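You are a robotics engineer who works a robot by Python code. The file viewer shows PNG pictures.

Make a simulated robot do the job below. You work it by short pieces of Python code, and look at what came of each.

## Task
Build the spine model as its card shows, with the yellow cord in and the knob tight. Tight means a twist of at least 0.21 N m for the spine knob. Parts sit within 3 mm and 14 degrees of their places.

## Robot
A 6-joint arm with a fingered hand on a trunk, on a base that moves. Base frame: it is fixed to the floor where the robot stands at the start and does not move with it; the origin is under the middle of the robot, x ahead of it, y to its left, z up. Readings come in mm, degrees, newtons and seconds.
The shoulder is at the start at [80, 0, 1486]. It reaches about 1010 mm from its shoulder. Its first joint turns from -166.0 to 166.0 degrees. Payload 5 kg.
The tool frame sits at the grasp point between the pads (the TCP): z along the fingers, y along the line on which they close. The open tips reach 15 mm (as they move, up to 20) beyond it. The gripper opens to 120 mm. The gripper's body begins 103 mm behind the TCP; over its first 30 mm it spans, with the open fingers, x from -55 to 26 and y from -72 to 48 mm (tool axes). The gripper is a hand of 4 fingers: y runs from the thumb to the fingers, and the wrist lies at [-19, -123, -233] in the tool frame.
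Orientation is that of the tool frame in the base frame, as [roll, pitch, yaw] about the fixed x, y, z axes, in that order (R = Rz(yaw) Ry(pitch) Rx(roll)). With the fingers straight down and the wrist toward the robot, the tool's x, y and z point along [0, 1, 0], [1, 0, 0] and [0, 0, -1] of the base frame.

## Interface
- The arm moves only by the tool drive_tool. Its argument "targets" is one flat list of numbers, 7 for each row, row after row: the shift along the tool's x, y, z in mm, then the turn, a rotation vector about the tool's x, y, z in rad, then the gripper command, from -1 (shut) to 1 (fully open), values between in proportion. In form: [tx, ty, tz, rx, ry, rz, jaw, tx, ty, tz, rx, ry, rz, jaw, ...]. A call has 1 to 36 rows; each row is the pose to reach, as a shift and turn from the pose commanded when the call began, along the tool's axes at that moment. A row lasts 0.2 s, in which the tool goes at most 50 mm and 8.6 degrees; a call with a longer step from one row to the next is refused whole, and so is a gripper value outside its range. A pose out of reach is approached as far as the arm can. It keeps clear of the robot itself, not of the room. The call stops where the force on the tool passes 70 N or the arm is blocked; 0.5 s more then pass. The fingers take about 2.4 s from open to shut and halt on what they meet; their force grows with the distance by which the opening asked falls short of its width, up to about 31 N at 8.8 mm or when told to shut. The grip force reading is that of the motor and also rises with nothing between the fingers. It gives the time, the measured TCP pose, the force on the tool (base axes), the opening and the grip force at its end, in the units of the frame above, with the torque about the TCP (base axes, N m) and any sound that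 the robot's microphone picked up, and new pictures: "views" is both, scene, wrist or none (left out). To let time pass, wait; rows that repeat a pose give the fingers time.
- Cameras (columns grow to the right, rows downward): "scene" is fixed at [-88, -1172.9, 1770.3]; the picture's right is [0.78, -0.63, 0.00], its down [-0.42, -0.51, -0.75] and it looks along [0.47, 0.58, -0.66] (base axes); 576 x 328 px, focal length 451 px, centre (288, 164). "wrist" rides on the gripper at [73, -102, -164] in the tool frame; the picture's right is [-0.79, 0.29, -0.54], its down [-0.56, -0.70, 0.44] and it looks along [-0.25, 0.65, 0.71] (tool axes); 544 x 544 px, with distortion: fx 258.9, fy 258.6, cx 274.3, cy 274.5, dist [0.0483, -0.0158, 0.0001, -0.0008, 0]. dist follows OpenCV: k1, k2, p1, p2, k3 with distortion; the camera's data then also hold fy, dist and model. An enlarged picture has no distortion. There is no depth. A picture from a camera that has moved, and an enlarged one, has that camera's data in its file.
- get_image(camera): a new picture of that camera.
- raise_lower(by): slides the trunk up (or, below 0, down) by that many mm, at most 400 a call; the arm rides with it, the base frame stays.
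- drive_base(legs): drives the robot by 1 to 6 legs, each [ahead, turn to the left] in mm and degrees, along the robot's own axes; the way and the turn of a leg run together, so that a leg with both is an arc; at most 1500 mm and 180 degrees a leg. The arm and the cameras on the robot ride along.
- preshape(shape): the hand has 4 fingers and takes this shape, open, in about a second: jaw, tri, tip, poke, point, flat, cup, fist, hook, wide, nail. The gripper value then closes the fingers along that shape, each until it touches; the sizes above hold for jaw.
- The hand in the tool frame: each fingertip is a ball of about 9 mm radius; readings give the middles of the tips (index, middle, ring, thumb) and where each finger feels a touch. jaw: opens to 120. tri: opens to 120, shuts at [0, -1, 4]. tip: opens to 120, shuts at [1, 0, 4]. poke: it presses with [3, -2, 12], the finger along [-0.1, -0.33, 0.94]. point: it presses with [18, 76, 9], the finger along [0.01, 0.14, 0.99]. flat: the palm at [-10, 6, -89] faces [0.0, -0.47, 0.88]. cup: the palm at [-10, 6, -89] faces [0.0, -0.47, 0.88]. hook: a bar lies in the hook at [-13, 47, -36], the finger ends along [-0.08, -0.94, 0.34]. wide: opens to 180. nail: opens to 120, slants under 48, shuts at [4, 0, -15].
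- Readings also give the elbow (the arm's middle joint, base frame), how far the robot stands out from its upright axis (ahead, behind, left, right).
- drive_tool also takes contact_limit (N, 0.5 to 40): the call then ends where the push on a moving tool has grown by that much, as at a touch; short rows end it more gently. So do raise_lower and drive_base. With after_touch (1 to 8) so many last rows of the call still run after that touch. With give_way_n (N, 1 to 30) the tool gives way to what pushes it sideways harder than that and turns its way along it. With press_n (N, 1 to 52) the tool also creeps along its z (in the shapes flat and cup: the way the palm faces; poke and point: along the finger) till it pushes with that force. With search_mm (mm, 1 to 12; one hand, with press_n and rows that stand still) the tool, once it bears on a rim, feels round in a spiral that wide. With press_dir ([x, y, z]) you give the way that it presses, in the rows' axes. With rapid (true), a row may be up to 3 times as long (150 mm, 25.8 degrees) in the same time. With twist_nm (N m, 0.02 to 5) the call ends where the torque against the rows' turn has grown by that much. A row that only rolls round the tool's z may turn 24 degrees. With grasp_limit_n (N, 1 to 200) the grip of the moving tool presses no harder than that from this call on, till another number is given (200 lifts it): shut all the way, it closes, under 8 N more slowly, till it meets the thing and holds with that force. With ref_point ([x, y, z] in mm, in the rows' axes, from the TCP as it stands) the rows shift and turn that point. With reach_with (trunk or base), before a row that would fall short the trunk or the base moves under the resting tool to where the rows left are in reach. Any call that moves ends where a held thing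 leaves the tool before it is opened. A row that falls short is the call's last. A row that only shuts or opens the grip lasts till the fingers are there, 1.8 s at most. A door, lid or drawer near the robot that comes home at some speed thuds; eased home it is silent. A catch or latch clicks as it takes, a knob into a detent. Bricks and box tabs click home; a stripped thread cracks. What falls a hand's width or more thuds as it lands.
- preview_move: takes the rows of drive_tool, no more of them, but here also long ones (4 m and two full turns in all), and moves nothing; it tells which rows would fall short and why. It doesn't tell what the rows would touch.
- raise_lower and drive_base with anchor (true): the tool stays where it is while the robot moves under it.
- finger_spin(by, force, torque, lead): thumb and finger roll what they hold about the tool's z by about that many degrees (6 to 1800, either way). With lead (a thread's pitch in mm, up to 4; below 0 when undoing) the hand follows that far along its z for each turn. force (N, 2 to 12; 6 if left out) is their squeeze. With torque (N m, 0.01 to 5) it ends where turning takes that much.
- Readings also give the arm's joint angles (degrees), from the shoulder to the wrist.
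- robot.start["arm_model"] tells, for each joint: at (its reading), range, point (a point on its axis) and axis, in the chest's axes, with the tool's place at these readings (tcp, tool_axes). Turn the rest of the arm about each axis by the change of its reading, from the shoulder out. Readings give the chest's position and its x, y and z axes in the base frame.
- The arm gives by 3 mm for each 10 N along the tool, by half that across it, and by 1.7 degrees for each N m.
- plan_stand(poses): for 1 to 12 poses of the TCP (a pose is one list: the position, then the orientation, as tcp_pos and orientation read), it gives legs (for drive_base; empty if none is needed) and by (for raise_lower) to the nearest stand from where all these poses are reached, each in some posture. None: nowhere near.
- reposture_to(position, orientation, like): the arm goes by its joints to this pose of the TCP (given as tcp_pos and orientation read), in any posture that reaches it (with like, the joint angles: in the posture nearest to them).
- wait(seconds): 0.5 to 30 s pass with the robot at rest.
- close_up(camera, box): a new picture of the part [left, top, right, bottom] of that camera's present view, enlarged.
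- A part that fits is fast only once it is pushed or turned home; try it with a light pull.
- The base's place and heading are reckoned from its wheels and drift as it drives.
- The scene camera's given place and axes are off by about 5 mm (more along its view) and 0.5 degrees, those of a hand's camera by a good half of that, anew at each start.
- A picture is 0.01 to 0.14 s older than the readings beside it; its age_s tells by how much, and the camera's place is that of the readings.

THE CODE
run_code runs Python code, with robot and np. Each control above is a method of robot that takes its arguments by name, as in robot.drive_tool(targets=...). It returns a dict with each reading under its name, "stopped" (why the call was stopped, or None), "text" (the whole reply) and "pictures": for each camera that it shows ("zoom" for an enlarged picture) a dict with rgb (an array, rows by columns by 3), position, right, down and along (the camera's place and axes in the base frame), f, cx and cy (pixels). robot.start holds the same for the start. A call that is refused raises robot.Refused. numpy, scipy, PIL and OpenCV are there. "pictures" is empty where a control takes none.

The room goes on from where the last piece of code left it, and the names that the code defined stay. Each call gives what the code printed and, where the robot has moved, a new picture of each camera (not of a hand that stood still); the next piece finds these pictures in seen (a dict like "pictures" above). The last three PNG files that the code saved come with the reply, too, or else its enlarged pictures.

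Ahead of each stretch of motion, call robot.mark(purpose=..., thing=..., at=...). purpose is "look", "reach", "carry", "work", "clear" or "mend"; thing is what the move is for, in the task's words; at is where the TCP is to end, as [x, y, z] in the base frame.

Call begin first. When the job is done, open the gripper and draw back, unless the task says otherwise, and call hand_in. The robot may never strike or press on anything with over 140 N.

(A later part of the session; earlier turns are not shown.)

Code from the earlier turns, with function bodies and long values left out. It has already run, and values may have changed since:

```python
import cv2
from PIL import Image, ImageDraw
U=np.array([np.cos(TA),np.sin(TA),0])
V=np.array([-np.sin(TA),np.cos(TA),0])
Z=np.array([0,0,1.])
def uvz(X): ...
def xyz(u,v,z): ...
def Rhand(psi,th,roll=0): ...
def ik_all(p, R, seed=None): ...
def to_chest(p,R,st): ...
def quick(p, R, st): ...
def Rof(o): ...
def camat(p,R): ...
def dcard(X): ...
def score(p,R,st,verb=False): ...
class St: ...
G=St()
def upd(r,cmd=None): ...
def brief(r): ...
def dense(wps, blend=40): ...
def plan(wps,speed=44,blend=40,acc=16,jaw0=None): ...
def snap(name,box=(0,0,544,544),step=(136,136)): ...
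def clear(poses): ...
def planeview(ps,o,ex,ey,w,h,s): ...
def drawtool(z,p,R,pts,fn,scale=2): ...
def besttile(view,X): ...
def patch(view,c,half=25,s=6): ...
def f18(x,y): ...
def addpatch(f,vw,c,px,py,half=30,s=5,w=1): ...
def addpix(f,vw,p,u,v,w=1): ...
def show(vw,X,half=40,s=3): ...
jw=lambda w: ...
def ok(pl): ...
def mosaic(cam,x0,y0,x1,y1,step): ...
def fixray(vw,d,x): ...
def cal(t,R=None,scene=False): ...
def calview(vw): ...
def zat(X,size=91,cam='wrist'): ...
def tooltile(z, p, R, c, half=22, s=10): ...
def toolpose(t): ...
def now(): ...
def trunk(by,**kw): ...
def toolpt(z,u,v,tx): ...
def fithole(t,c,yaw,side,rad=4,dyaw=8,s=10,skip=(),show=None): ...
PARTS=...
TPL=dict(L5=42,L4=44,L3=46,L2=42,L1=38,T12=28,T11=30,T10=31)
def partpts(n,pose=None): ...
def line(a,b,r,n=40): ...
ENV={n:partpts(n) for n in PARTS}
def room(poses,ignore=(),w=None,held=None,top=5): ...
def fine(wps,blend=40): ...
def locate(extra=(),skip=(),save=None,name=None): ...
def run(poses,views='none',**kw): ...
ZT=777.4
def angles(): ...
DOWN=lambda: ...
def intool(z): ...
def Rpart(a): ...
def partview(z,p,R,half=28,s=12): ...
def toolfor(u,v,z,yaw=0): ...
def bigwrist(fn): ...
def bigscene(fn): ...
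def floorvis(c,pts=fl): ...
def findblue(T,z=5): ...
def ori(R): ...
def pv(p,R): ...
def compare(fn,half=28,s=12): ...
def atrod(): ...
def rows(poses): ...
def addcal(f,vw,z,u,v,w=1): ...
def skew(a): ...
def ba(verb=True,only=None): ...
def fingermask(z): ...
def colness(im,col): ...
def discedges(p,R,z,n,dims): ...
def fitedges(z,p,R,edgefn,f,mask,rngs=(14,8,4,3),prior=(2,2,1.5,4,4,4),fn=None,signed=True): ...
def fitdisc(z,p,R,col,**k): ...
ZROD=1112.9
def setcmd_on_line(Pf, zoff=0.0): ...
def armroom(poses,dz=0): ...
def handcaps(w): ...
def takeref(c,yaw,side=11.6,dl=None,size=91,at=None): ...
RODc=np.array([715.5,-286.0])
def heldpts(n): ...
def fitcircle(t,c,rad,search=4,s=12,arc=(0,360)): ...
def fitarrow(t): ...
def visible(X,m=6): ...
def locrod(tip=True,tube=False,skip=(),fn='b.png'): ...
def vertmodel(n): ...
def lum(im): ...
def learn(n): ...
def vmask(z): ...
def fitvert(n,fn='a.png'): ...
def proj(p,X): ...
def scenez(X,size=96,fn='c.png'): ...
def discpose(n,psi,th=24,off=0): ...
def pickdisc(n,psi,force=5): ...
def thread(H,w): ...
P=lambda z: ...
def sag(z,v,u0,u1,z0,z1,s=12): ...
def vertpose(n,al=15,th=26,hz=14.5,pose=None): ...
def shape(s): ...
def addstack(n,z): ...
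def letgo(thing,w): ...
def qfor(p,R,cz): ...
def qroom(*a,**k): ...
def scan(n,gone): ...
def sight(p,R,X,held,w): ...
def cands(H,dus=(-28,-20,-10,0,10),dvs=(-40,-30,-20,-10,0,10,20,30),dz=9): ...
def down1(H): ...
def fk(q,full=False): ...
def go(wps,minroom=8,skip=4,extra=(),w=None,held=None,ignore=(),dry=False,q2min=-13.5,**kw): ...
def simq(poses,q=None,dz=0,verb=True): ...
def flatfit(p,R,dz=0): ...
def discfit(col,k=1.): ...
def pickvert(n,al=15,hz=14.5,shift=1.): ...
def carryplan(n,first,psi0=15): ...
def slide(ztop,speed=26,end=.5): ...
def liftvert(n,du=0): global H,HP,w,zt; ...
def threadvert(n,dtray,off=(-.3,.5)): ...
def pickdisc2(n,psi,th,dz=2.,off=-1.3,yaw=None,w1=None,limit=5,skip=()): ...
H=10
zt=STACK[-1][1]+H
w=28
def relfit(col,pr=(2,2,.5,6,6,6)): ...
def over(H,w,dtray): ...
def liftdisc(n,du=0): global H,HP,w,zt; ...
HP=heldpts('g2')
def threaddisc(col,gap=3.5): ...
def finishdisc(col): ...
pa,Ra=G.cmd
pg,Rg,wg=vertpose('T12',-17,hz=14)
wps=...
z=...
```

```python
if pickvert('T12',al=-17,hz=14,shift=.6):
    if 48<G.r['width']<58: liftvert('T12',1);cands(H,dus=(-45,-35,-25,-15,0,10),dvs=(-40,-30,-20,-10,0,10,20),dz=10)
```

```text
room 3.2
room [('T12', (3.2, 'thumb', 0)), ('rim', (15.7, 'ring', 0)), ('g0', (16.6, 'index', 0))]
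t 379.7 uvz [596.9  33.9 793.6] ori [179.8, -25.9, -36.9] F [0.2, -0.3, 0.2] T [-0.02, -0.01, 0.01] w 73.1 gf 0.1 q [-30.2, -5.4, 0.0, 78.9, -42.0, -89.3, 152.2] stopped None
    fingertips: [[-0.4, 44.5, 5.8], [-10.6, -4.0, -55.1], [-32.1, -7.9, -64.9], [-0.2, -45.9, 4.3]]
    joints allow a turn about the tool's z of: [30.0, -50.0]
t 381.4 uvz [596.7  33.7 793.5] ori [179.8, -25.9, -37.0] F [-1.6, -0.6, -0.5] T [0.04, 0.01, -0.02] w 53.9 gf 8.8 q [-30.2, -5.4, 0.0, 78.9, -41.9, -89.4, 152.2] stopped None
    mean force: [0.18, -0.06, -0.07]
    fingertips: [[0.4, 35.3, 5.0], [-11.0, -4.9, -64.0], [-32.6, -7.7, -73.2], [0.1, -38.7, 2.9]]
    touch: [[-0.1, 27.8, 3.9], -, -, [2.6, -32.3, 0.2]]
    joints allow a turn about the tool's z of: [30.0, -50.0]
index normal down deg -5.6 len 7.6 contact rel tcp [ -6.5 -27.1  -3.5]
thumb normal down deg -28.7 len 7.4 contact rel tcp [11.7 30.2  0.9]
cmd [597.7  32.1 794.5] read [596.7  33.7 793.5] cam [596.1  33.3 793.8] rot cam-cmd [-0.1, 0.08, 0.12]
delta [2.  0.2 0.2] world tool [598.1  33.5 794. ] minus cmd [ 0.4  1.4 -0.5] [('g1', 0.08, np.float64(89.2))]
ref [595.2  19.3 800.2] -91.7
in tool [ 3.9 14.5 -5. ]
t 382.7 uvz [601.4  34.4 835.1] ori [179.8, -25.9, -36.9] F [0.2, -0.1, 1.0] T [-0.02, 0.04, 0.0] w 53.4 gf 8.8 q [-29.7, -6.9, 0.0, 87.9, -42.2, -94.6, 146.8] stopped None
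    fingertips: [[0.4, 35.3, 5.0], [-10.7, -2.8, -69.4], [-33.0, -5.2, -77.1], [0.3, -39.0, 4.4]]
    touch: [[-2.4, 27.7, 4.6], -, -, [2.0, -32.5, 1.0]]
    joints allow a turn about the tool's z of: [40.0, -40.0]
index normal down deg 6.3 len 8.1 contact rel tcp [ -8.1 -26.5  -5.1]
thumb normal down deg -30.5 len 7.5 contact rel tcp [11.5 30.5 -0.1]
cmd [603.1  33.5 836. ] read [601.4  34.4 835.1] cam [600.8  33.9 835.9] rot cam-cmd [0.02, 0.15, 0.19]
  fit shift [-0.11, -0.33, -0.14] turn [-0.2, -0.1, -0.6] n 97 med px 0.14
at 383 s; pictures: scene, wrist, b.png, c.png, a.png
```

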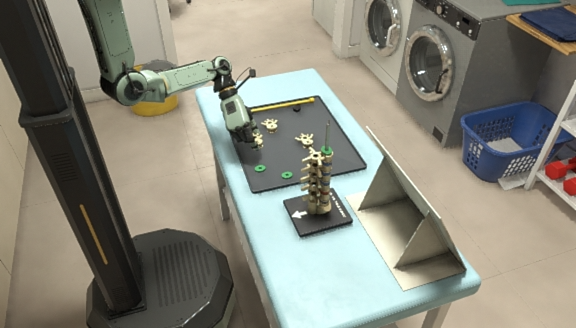

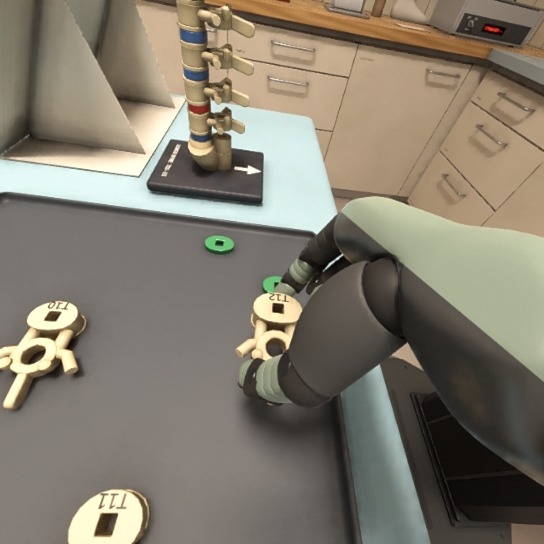

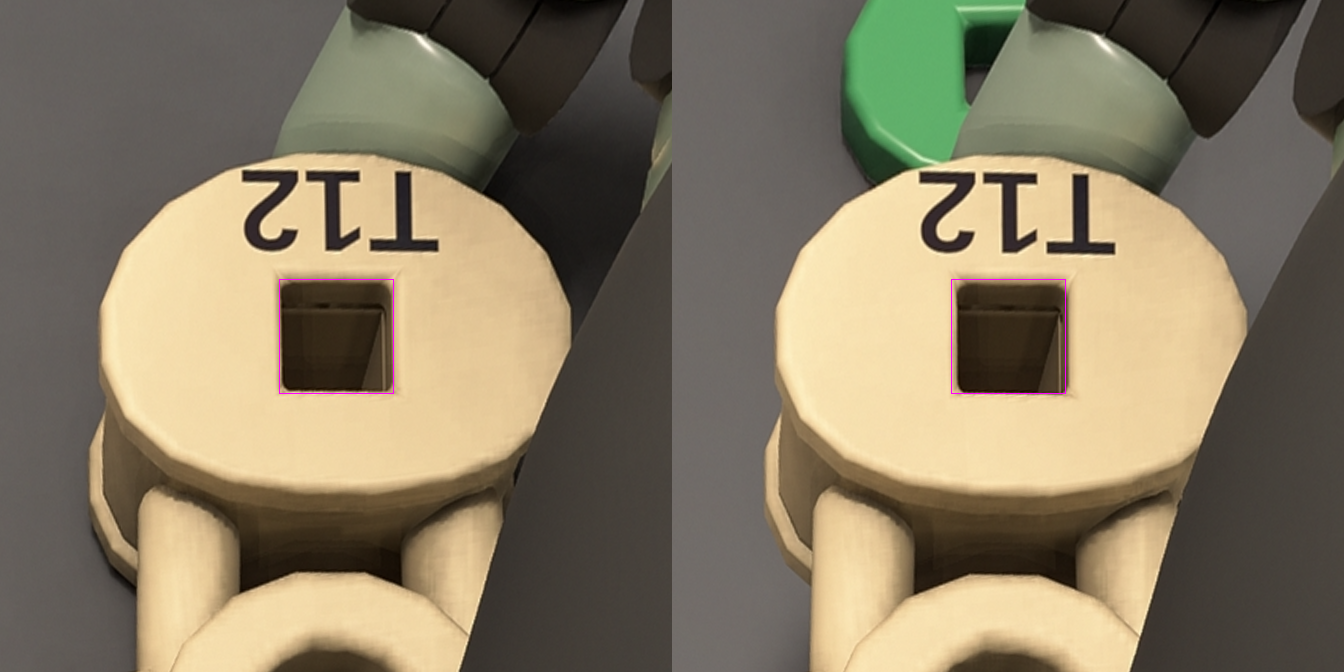

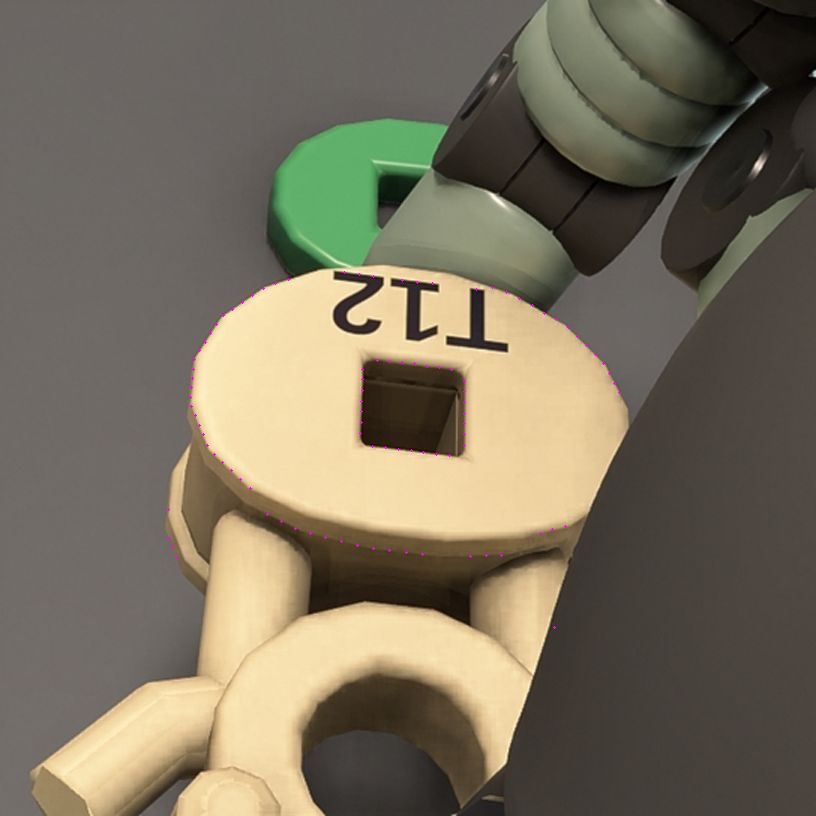

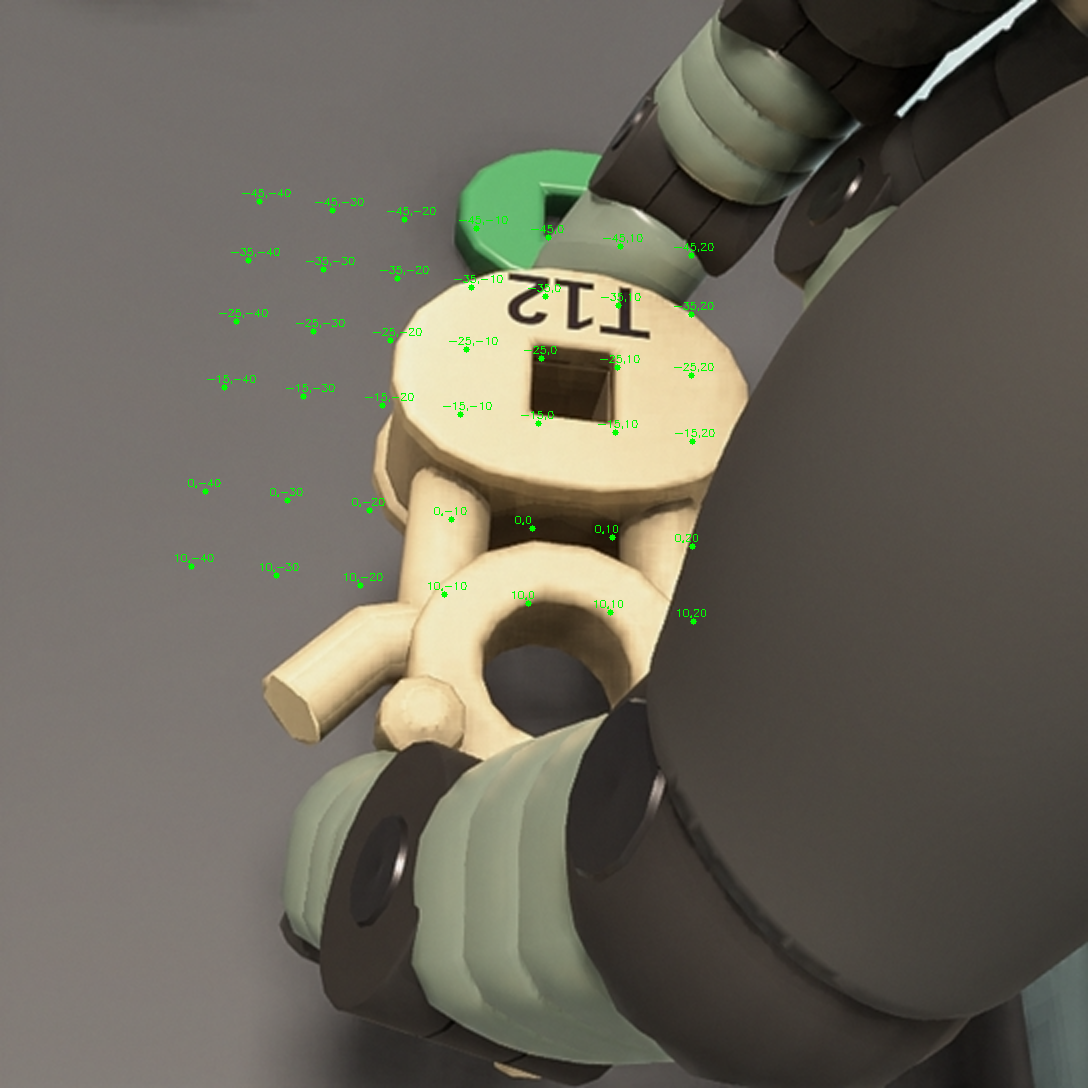

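```python
pv_,Rv=toolfor(RODc[0]-3,RODc[1]-27,ZROD+H+9.5);print(uvz(pv_))
wps=[(xyz(690,5,915),Rhand(-10,26),-1,50),(xyz(712,-130,1085),Rhand(28,26),-1,60),(xyz(668,-255,1146),Rhand(62,26),-1,35),(pv_-U*22+Z*3+V*4,Rv,-1,15),(pv_,Rv,-1)]
if go(wps,held=HP,w=w,minroom=7): atrod();G.hp,G.hR=fitvert('T12');locrod(fn='c.png')
```

```text
[ 698.3 -310.3 1139.2]
rows 18 ikerr 0.0 maxstep 15.4 min [ -28.3   -7.7    0.    88.8  -44.1 -102.6  -14.7] max [ 55.5  26.5   0.  127.2  42.3 -78.  144.7] end [  54.3   26.5    0.    96.1   41.8 -100.9  -14.7]
arm room [('rim', (197, 0)), ('cord', (211, 0)), ('rod', (216, 17))]
room [('rod', (9.6, 'held', 50)), ('g0', (64.8, 'index', 0)), ('rim', (76.4, 'held', 0)), ('T11', (87.9, 'held', 0)), ('stack', (96.4, 'held', 34))]
t 386.7 uvz [ 699.5 -306.6 1139. ] ori [-179.6, -25.8, 54.9] F [0.0, 0.7, -0.1] T [0.01, 0.03, 0.02] w 52.6 gf 8.9 q [53.8, 26.3, 0.0, 96.7, 41.3, -101.0, -14.2] stopped None
    fingertips: [[0.2, 34.5, 4.8], [-10.7, -2.8, -69.4], [-33.0, -5.2, -77.1], [-0.8, -38.3, 3.6]]
    touch: [[-1.3, 27.8, 3.4], -, -, [1.3, -31.5, 0.6]]
    joints allow a turn about the tool's z of: [60.0, -60.0]
index normal down deg -5.3 len 7.0 contact rel tcp [27.  -6.7 -3.8]
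thumb normal down deg -27.5 len 7.7 contact rel tcp [-30.1   9.3   0.2]
cmd [ 698.3 -310.3 1139.2] read [ 699.5 -306.6 1139. ] cam [ 698.6 -308.5 1139.2] rot cam-cmd [-0.17, 0.4, -0.19]
pred tip px [352.4 588.8]
  fit shift [-0.3, -0.53, -0.21] turn [0.5, 0.5, 0.2] n 96 med px 0.11
cmd [ 698.3 -310.3 1139.2] read [ 699.5 -306.6 1139. ] cam [ 698.6 -308.5 1139.2] rot cam-cmd [-0.17, 0.4, -0.19]
delta [ 0.6 -0.5  0.1] world tool [ 699.2 -309.  1139.4] minus cmd [0.9 1.3 0.2] [('T10', 0.13, np.float64(-90.7)), ('g0', 0.8, np.float64(89.8)), ('g1', 0.18, np.float64(89.5))]
ROD delta [ 0.6 -0.5  0.1] world tool [ 699.2 -309.  1139.3] minus cmd [0.9 1.3 0.1] [('T10', 0.19), ('g0', 0.74), ('g1', 0.23), ('arrow', 0.16), ('tip', 0.01)]
at 387 s; pictures: scene, wrist, b.png, a.png, c.png
```

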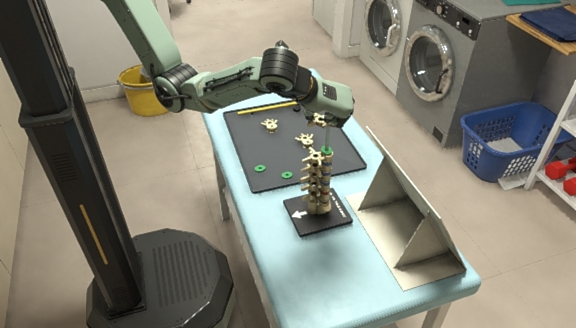

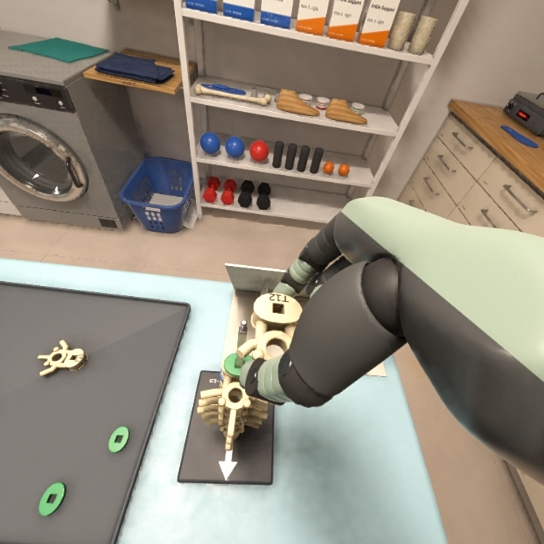

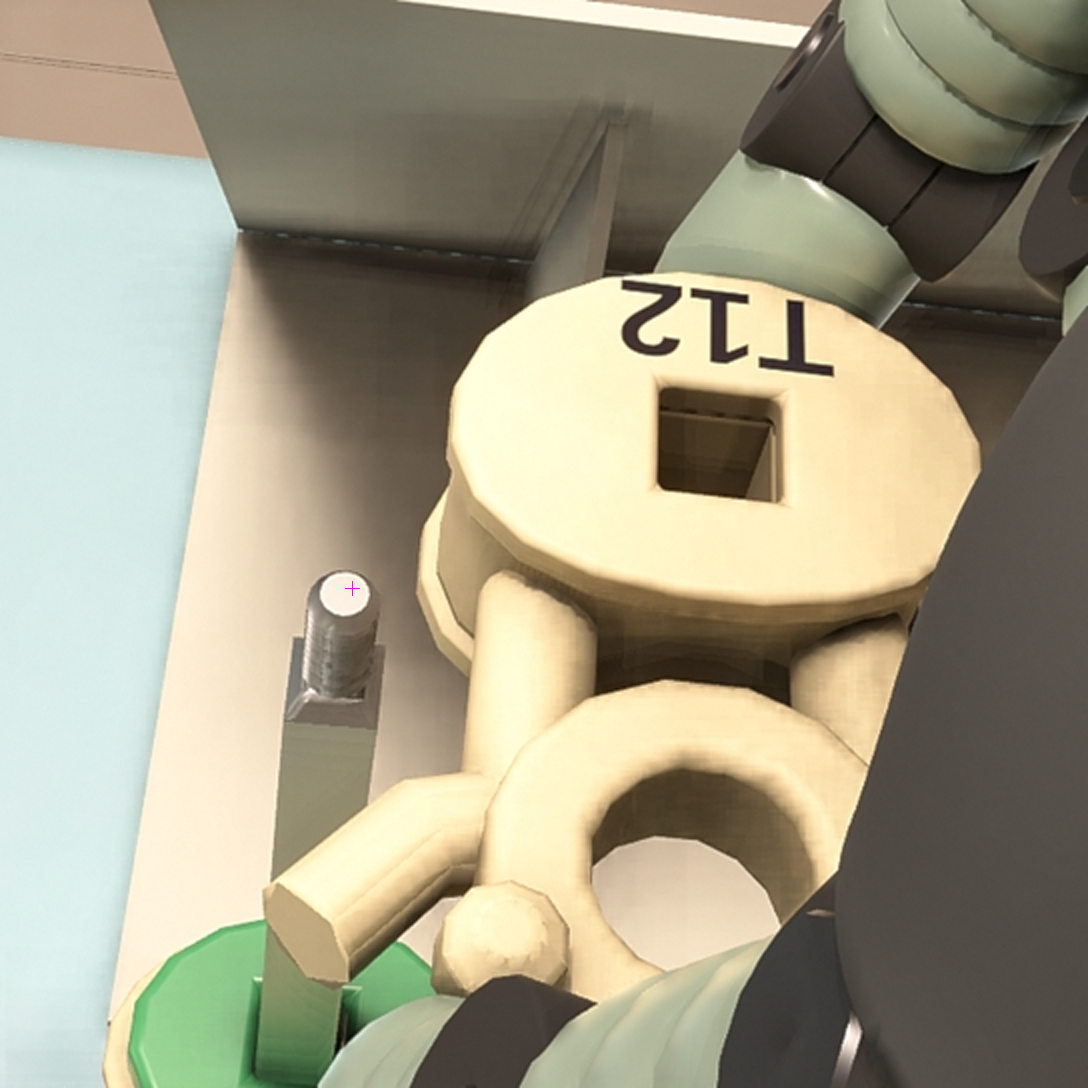

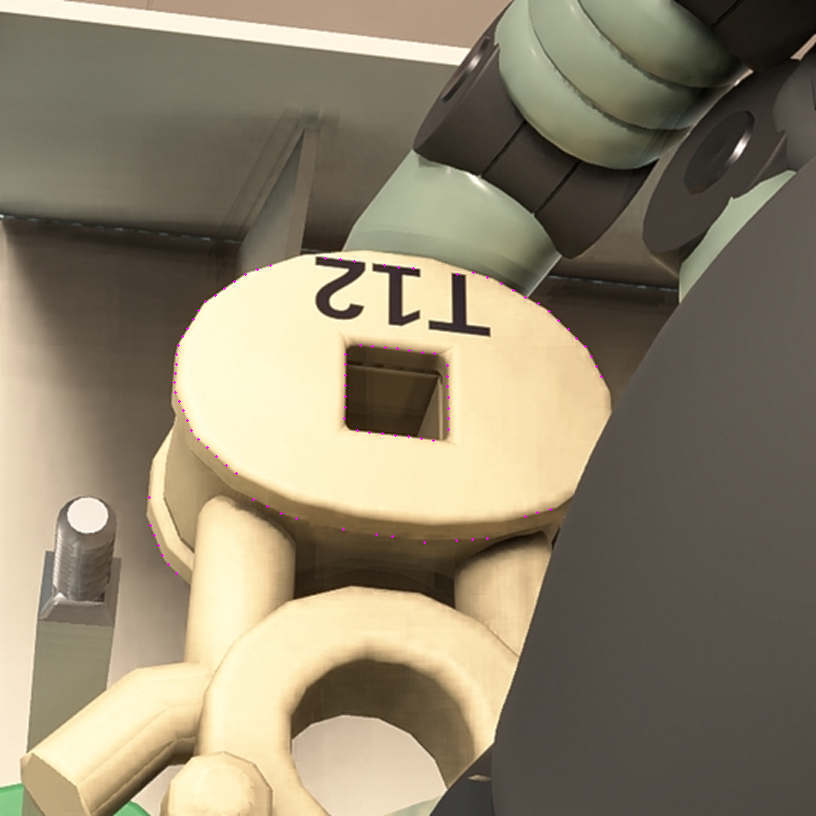

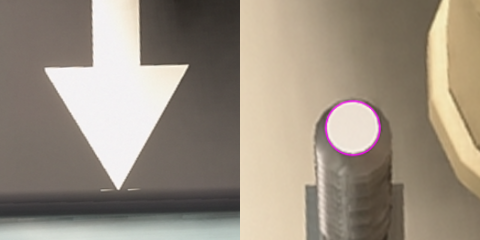

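```python
if threadvert('T12',(0,0,0),off=(0,.5)):
    F=uvz(np.array(G.r['contact_force']))
    if np.hypot(*F[:2])<4:
        G.cmd=(G.wp.copy(),G.cmd[1]);G.off=np.array([.1,0.])+.2*F[:2];slide(zt,end=.8);scenez(xyz(*RODc,zt-25),64,'c.png')
```

```text
tilt of hand 25.6
room [('rod', (8.5, 'index', 1)), ('stack', (11.3, 'index', 0))]
t 387.8 uvz [ 700.6 -282.7 1130.9] ori [179.4, -25.7, 54.8] F [-0.3, -0.1, -1.4] T [0.0, -0.02, 0.03] w 52.8 gf 9.4 q [52.2, 22.6, 0.0, 100.9, 40.7, -99.4, -12.7] stopped None
    fingertips: [[0.2, 34.5, 4.8], [-10.7, -2.8, -69.4], [-33.0, -5.2, -77.1], [-0.2, -37.1, 4.2]]
    touch: [[-0.7, 27.7, 4.7], -, -, [1.9, -32.3, 0.4]]
    joints allow a turn about the tool's z of: [60.0, -60.0]
cmd [ 701.6 -282.5 1133.1] read [ 700.6 -282.7 1130.9] cam [ 700.  -282.8 1132. ] rot cam-cmd [0.07, 0.13, 0.09]
delta [ 0.2 -0.8 -0.4] world tool [ 700.2 -283.6 1131.6] minus cmd [-1.4 -1.1 -1.4] [('T10', 0.22, np.float64(-90.1)), ('g0', 0.15, np.float64(89.5)), ('g1', 0.02, np.float64(89.5))]
hole bottom minus tip [-1.4 -0.6  2. ] part rot [0.1 0.1 0.1]
t 390.2 uvz [ 702.4 -281.1 1081.2] ori [179.3, -25.7, 54.8] F [-1.9, 0.5, -0.4] T [-0.03, -0.01, -0.05] w 52.6 gf 9.1 q [51.9, 19.9, 0.0, 96.1, 40.1, -93.5, -17.4] stopped None
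    fingertips: [[-0.9, 33.9, 4.2], [-10.7, -2.8, -69.4], [-33.0, -5.2, -77.1], [-0.2, -37.1, 4.2]]
    touch: [[-1.8, 28.0, 4.1], -, -, [1.8, -31.9, -0.1]]
    joints allow a turn about the tool's z of: [80.0, -70.0]
index normal down deg 3.5 len 6.0 contact rel tcp [27.1 -7.2 -4.2]
thumb normal down deg -43.0 len 7.0 contact rel tcp [-30.4   9.9   0.5]
cmd [ 702.4 -281.8 1081.9] read [ 702.4 -281.1 1081.2] cam [ 702.7 -281.1 1081.9] rot cam-cmd [0.16, 0.14, -0.01]
  fit shift [0.02, -0.32, -0.85] turn [-2.7, 0.2, -2.7] n 90 med px 0.36
cmd [ 702.4 -281.8 1081.9] read [ 702.4 -281.1 1081.2] cam [ 702.7 -281.1 1081.9] rot cam-cmd [0.16, 0.14, -0.01]
delta [-0.5 -1.9 -0.6] world tool [ 702.3 -282.9 1081.3] minus cmd [-0.2 -1.1 -0.6] [('T10', 0.1, np.float64(-90.5)), ('g0', 0.73, np.float64(89.5)), ('g1', 0.13, np.float64(89.4))]
ROD delta [-0.4 -1.6 -0.8] world tool [ 702.4 -282.7 1081.1] minus cmd [-0.1 -0.9 -0.8] [('T10', 0.01), ('g0', 0.9), ('g1', 0.06), ('arrow', 0.12), ('tip', 0.03)]
ideal [ 701.6 -283.  1081.9] force uv [-2.  -0.2 -0.4]
rows 7 ikerr 0.0001 maxstep 1.6 min [ 52.1  18.1   0.   90.6  40.  -92.6 -22.4] max [ 52.2  19.7   0.   95.2  40.1 -87.9 -18.3] end [ 52.2  18.1   0.   90.6  40.1 -87.9 -22.4]
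t 392.1 uvz [ 702.7 -282.9 1034.4] ori [179.4, -25.7, 54.8] F [0.6, 0.0, -0.4] T [0.01, -0.04, 0.01] w 52.0 gf 8.9 q [52.0, 18.1, 0.0, 90.5, 40.0, -88.0, -22.2] stopped None
    fingertips: [[-0.4, 33.6, 6.0], [-10.7, -2.8, -69.4], [-33.0, -5.2, -77.1], [-1.0, -38.0, 3.5]]
    touch: [[-0.8, 28.1, 3.8], -, -, [1.0, -32.5, 0.1]]
    joints allow a turn about the tool's z of: [100.0, -90.0]
index normal down deg -17.2 len 5.9 contact rel tcp [27.4 -6.5 -3.5]
thumb normal down deg -36.0 len 6.8 contact rel tcp [-31.1   9.4   0. ]
cmd [ 701.3 -283.  1033.9] read [ 702.7 -282.9 1034.4] cam [ 702.2 -283.4 1034.3] rot cam-cmd [0.12, 0.23, 0.06]
top [ 716.1 -286.4 1040.4] aim 1039.2
at 392 s; pictures: scene, wrist, b.png, a.png, c.png
```

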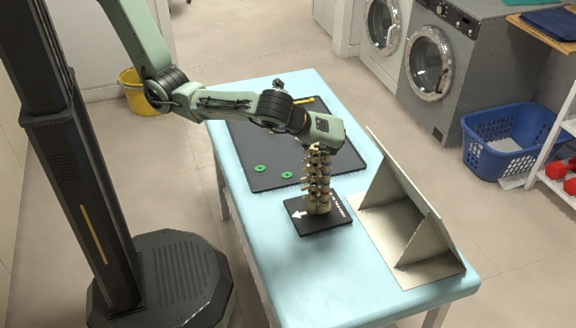

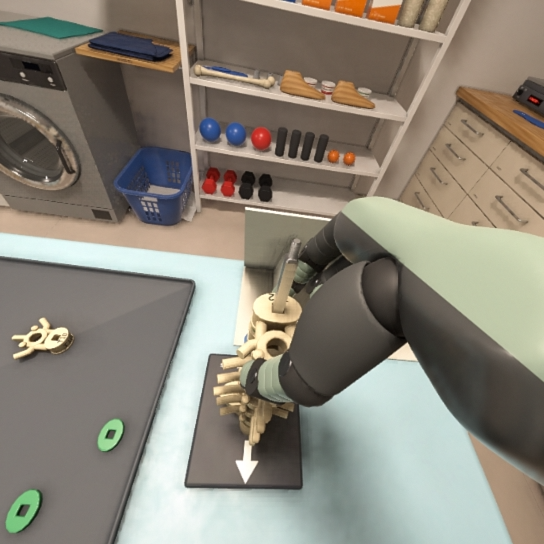

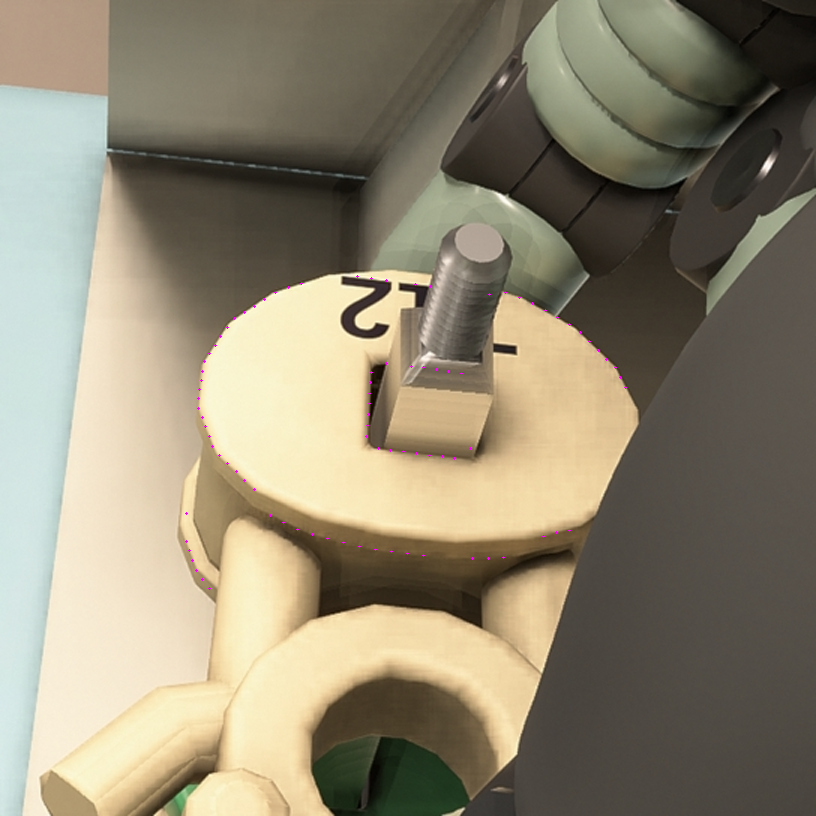

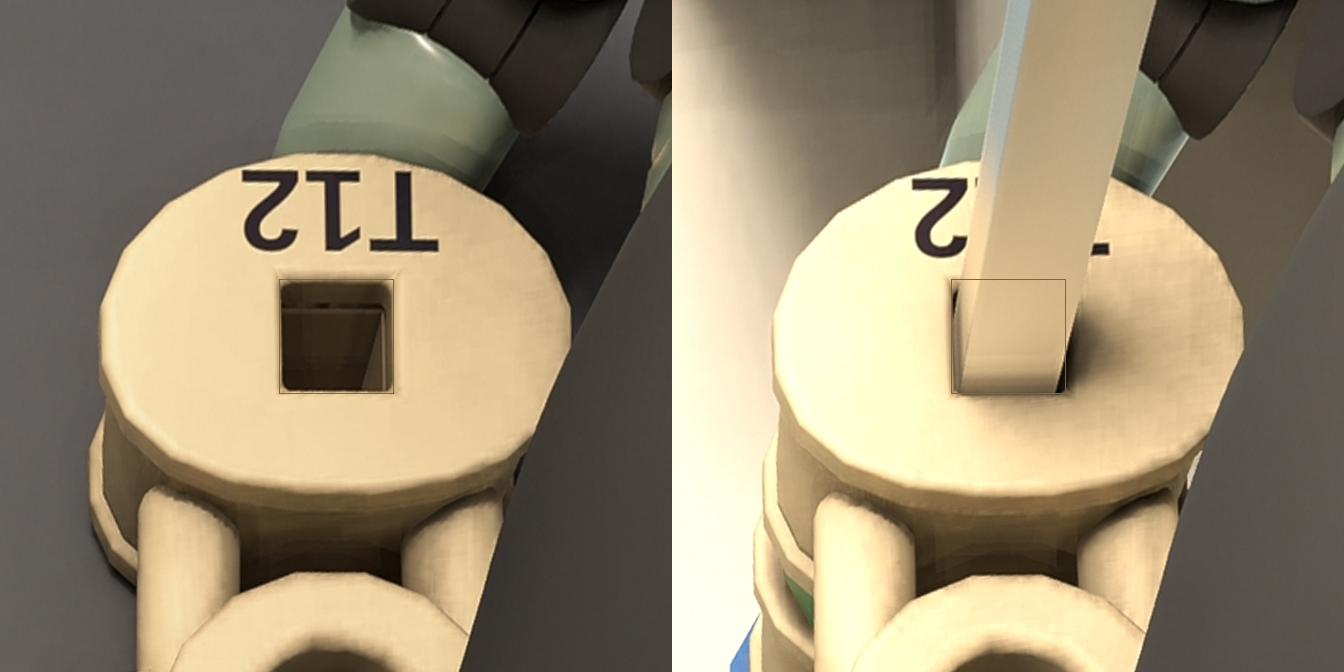

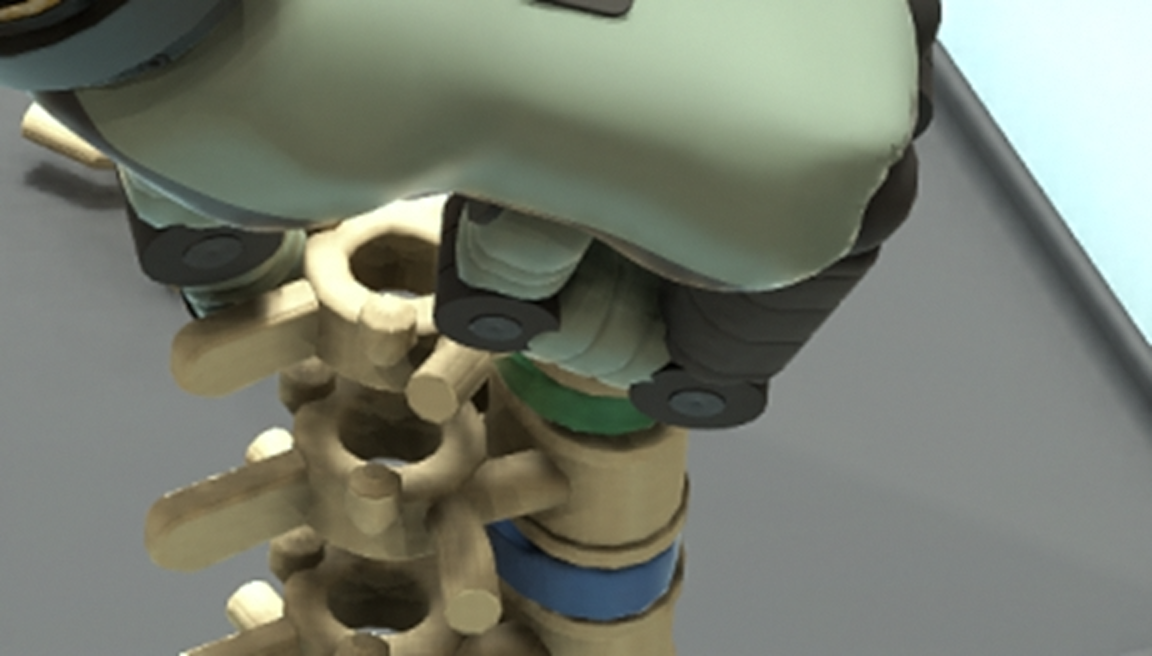

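```python
robot.mark(purpose='clear',thing='vertebra T12',at=list(G.cmd[0]-V*55+Z*30))
shape('nail');addstack('T12',1039.4);pa,Ra=G.cmd;print(G.r['fingertips'])
pg,Rg=discpose('g1',90,21,-1.5);print(qfor(pg,Rg,G.cp[2]));room([(pg+Z*1.2,Rg,jw(43))],ignore=('g1',),top=3)
wps=[(pa+Z*24-U*6-V*6,Ra,1,14),(pa-V*46+Z*40-U*24,Rhand(74,25),jw(110),22),(xyz(612,-325,1078),Rhand(74,23),jw(85),40),(xyz(622,-190,1060),Rhand(80,22),jw(60),50),(xyz(655,-118,900),Rhand(88,21),jw(45),50),(pg+Z*44,Rg,jw(43),18),(pg+Z*23,Rg,jw(43))]
robot.mark(purpose='reach',thing='green disc',at=list(pg))
if go(wps,minroom=8,skip=2):
    locate(extra=('g1',),save='a.png');T=np.array(G.r['fingertips']);print([uvz(G.wp+G.tR@T[k])-np.array(PARTS['g1'][:3]) for k in(0,3)]);scenez(xyz(*RODc,1015),64);scenez(xyz(665,-125,790),64,'b.png')
```

```text
[[0.4, 65.3, 4.5], [-11.0, -3.9, -56.1], [-32.7, -9.3, -66.8], [-0.6, -68.2, 2.6]]
[ 38.3   4.7   0.   65.5  44.8 -58.1 -51.8]
room [('rim', (0.3, 'ring', 0)), ('g0', (38.4, 'thumb', 0)), ('stack', (43.1, 'palm', 0))]
rows 16 ikerr 0.0 maxstep 7.6 min [  38.3   -0.7    0.    71.6   37.9 -100.4  -48.2] max [ 60.9  21.7   0.  112.8  43.  -61.4 -21. ] end [ 38.3   3.1   0.   71.6  43.  -61.4 -48.2]
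arm room [('stack', (73, 15)), ('rod', (127, 15)), ('rim', (165, 15))]
room [('stack', (15.6, 'palm', 28)), ('rod', (18.4, 'middle', 0)), ('g1', (18.6, 'index', 43)), ('rim', (22.0, 'ring', 43)), ('g0', (46.1, 'thumb', 43))]
t 397.0 uvz [ 661.5 -102.4  793.6] ori [-179.9, -21.0, 69.4] F [0.5, -0.3, -0.1] T [-0.01, 0.01, -0.01] w 42.6 gf 0.0 q [38.2, 2.6, 0.0, 72.0, 42.9, -61.1, -47.9] stopped None
    fingertips: [[2.5, 30.8, -14.7], [-11.0, -3.9, -56.1], [-33.3, -7.7, -65.4], [2.7, -31.6, -15.9]]
    joints allow a turn about the tool's z of: [160.0, -50.0]
cmd [ 665.  -103.7  795.3] read [ 661.5 -102.4  793.6] cam [ 662.6 -103.   794.4] rot cam-cmd [0.03, 0.22, -0.37]
delta [-0.1 -1.3 -0.1] world tool [ 662.5 -104.3  794.3] minus cmd [-2.5 -0.6 -1. ] [('T10', 0.22, np.float64(-89.3)), ('g0', 0.22, np.float64(89.4)), ('g1', 0.36, np.float64(89.5))]
[array([28.6,  0.6, 23.6]), array([-33.8,   0.8,  25.1])]
at 397 s; pictures: scene, wrist, a.png, c.png, b.png
```

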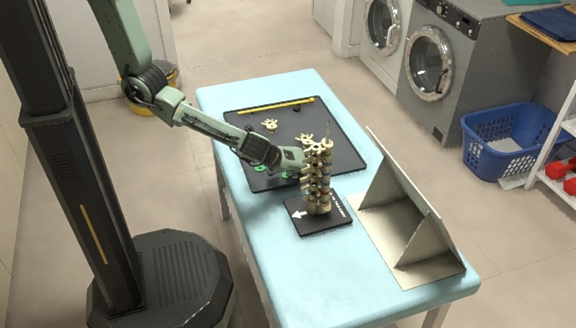

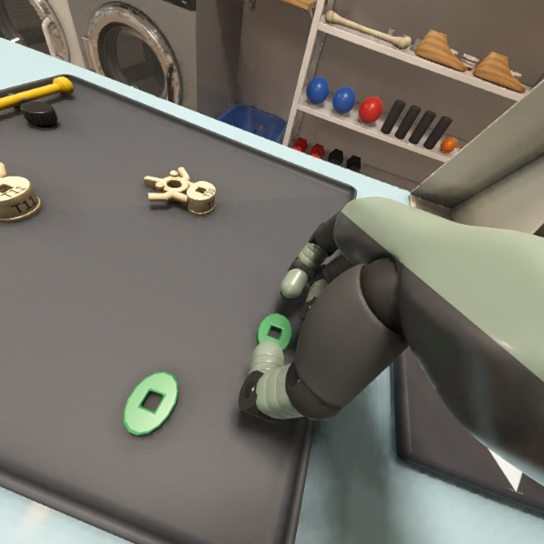

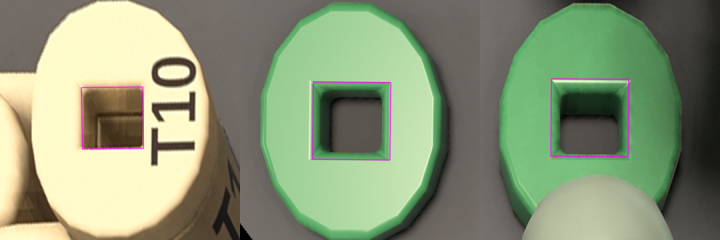

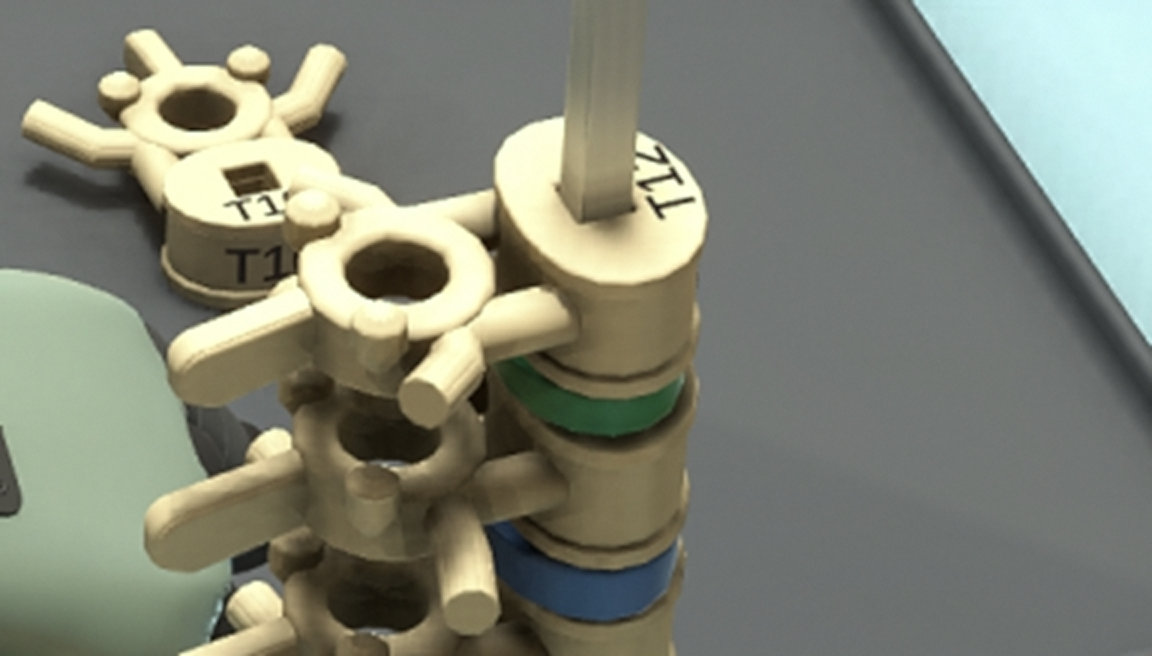

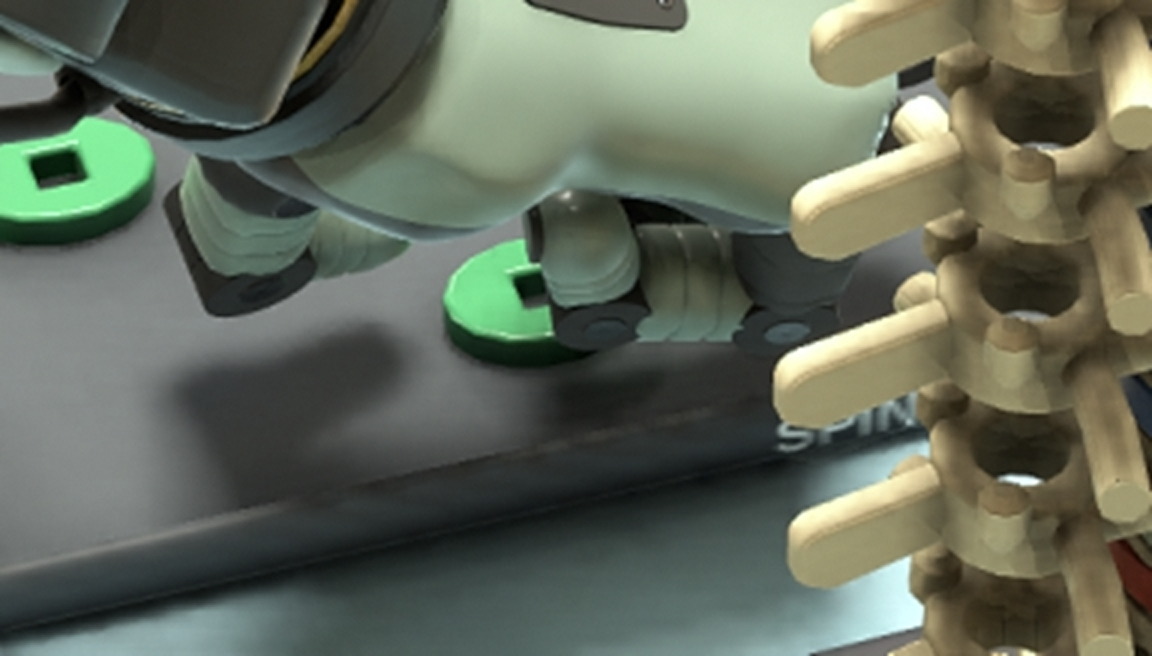

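```python
def pickdisc2(n,psi,th,dz=2.,off=-1.3,yaw=None,w1=None,limit=5,skip=(),stop=1.):
    G.cmd=(G.wp.copy(),G.cmd[1]);pg,Rg=discpose(n,psi,th,off);pg=pg+Z*dz;j=G.jaw if w1 is None else jw(w1);h0=(G.cmd[0]-pg)[2]
    run([(pg+Z*h,Rg,j) for h in (h0*.72,h0*.45,h0*.22,stop+1,stop)])
    locate(extra=(n,),skip=skip);T=np.array(G.r['fingertips']);t=[uvz(G.wp+G.tR@T[k])-np.array([*PARTS[n][:2],ZT]) for k in(0,3)];print('tips',t)
    err=pg-G.wp;print('err',uvz(err));c=G.cmd[0]+np.where(np.abs(err)>.6,err*.85,0)
    run([(c,Rg,j)]*int(np.abs(err).max()>1.5)+[(c,Rg,-1)]*3,grasp_limit_n=limit);angles()
    locate(skip=(n,)+tuple(skip));takeref(PARTS[n][:3],yaw)
    G.cmd=(G.wp.copy(),Rg);ENV.pop(n,None)
    print('tips over tray',[round(float((G.wp+G.tR@np.array(G.r['fingertips'][k]))[2]-ZT),1) for k in(0,3)])
    z=zat(G.tp+G.tR@G.hp,110);Image.fromarray(cv2.resize(z['rgb'],None,fx=2,fy=2,interpolation=cv2.INTER_CUBIC)).save('a.png')
pickdisc2('g1',90,21,dz=1.5,off=-1.5,yaw=89.6)
if 24<G.r['width']<36 and G.r['contact_force'][2]<6: liftdisc('g1');cands(H,dus=(-30,-20,-10,0,10),dvs=(-10,0,10,20,30),dz=11)
```

```text
t 398.3 uvz [ 664.5 -102.6  774.8] ori [-179.9, -21.0, 69.8] F [0.6, 0.2, -0.2] T [-0.04, -0.01, 0.06] w 42.6 gf 0.0 q [38.0, 4.4, 0.0, 66.3, 44.5, -58.4, -51.3] stopped None
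    fingertips: [[2.5, 30.8, -14.7], [-11.0, -3.9, -56.1], [-33.3, -7.7, -65.4], [2.7, -31.6, -15.9]]
    joints allow a turn about the tool's z of: [150.0, -50.0]
cmd [ 665.  -103.7  774.8] read [ 664.5 -102.6  774.8] cam [ 664.8 -101.7  774.9] rot cam-cmd [-0.05, 0.06, 0.18]
delta [ 0.3 -2.  -0.4] world tool [ 665.1 -103.7  774.6] minus cmd [ 0.1 -0.  -0.2] [('T10', 0.04, np.float64(-90.0)), ('g0', 0.31, np.float64(89.5)), ('g1', 0.43, np.float64(90.0))]
tips [array([31.1,  1.5, 11.7]), array([-31.3,   1.1,  13. ])]
err [-0.1  0.  -0.8]
t 400.0 uvz [ 664.5 -103.   774.8] ori [-179.9, -21.0, 69.8] F [0.0, 0.3, 0.8] T [-0.02, -0.01, 0.03] w 29.6 gf 5.3 q [38.0, 4.4, 0.0, 66.3, 44.5, -58.4, -51.3] stopped None
    mean force: [-0.08, 0.07, 1.25]
    fingertips: [[3.0, 23.4, -14.3], [-10.8, -3.9, -66.1], [-32.7, -6.9, -74.2], [2.5, -26.4, -15.5]]
    touch: [[-1.6, 18.5, -7.7], -, -, [-1.2, -19.2, -6.8]]
    joints allow a turn about the tool's z of: [150.0, -50.0]
index normal down deg 55.9 len 9.4 contact rel tcp [18.5 -4.2  6.6]
thumb normal down deg 52.8 len 11.9 contact rel tcp [-19.2  -3.6   5.9]
cmd [ 665.  -103.7  774.1] read [ 664.5 -103.   774.8] cam [ 664.9 -102.   775. ] rot cam-cmd [-0.09, 0.02, 0.16]
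delta [ 0.5 -1.7 -0.6] world tool [ 665.4 -103.7  774.4] minus cmd [ 0.4 -0.   0.3] [('T10', 0.09, np.float64(-89.7)), ('g0', 0.01, np.float64(89.5))]
ref [ 665.1 -107.8  785.2] 91.3
in tool [  0.   -0.3 -11.5]
tips over tray [11.4, 12.4]
t 401.4 uvz [ 666.1 -102.9  808.9] ori [-179.9, -20.9, 69.8] F [-0.5, -0.2, -0.7] T [0.03, 0.0, -0.04] w 29.6 gf 4.7 q [38.0, 2.4, 0.0, 75.0, 41.9, -63.3, -46.0] stopped None
    fingertips: [[2.7, 24.2, -13.2], [-11.1, -4.3, -68.6], [-33.0, -5.7, -76.4], [2.5, -26.4, -15.5]]
    touch: [[-1.9, 17.7, -7.8], -, -, [-1.3, -18.5, -6.9]]
    joints allow a turn about the tool's z of: [160.0, -60.0]
index normal down deg 43.9 len 9.6 contact rel tcp [17.7 -4.5  6.6]
thumb normal down deg 50.0 len 12.3 contact rel tcp [-18.5  -3.7   6. ]
cmd [ 665.4 -103.7  809.4] read [ 666.1 -102.9  808.9] cam [ 665.5 -103.6  809.9] rot cam-cmd [-0.12, 0.1, 0.22]
  fit shift [-0.19, 0.15, -0.0] turn [-0.0, 0.0, -0.4] n 104 med px 0.63
  fit shift [-0.27, -2.47, -4.13] turn [0.0, 0.3, -0.1] n 108 med px 0.23
in hand [-1.7  2.2 -7.7] turn [ 0.   0.3 -0.1]
at 401 s; pictures: scene, wrist, b.png, a.png
```

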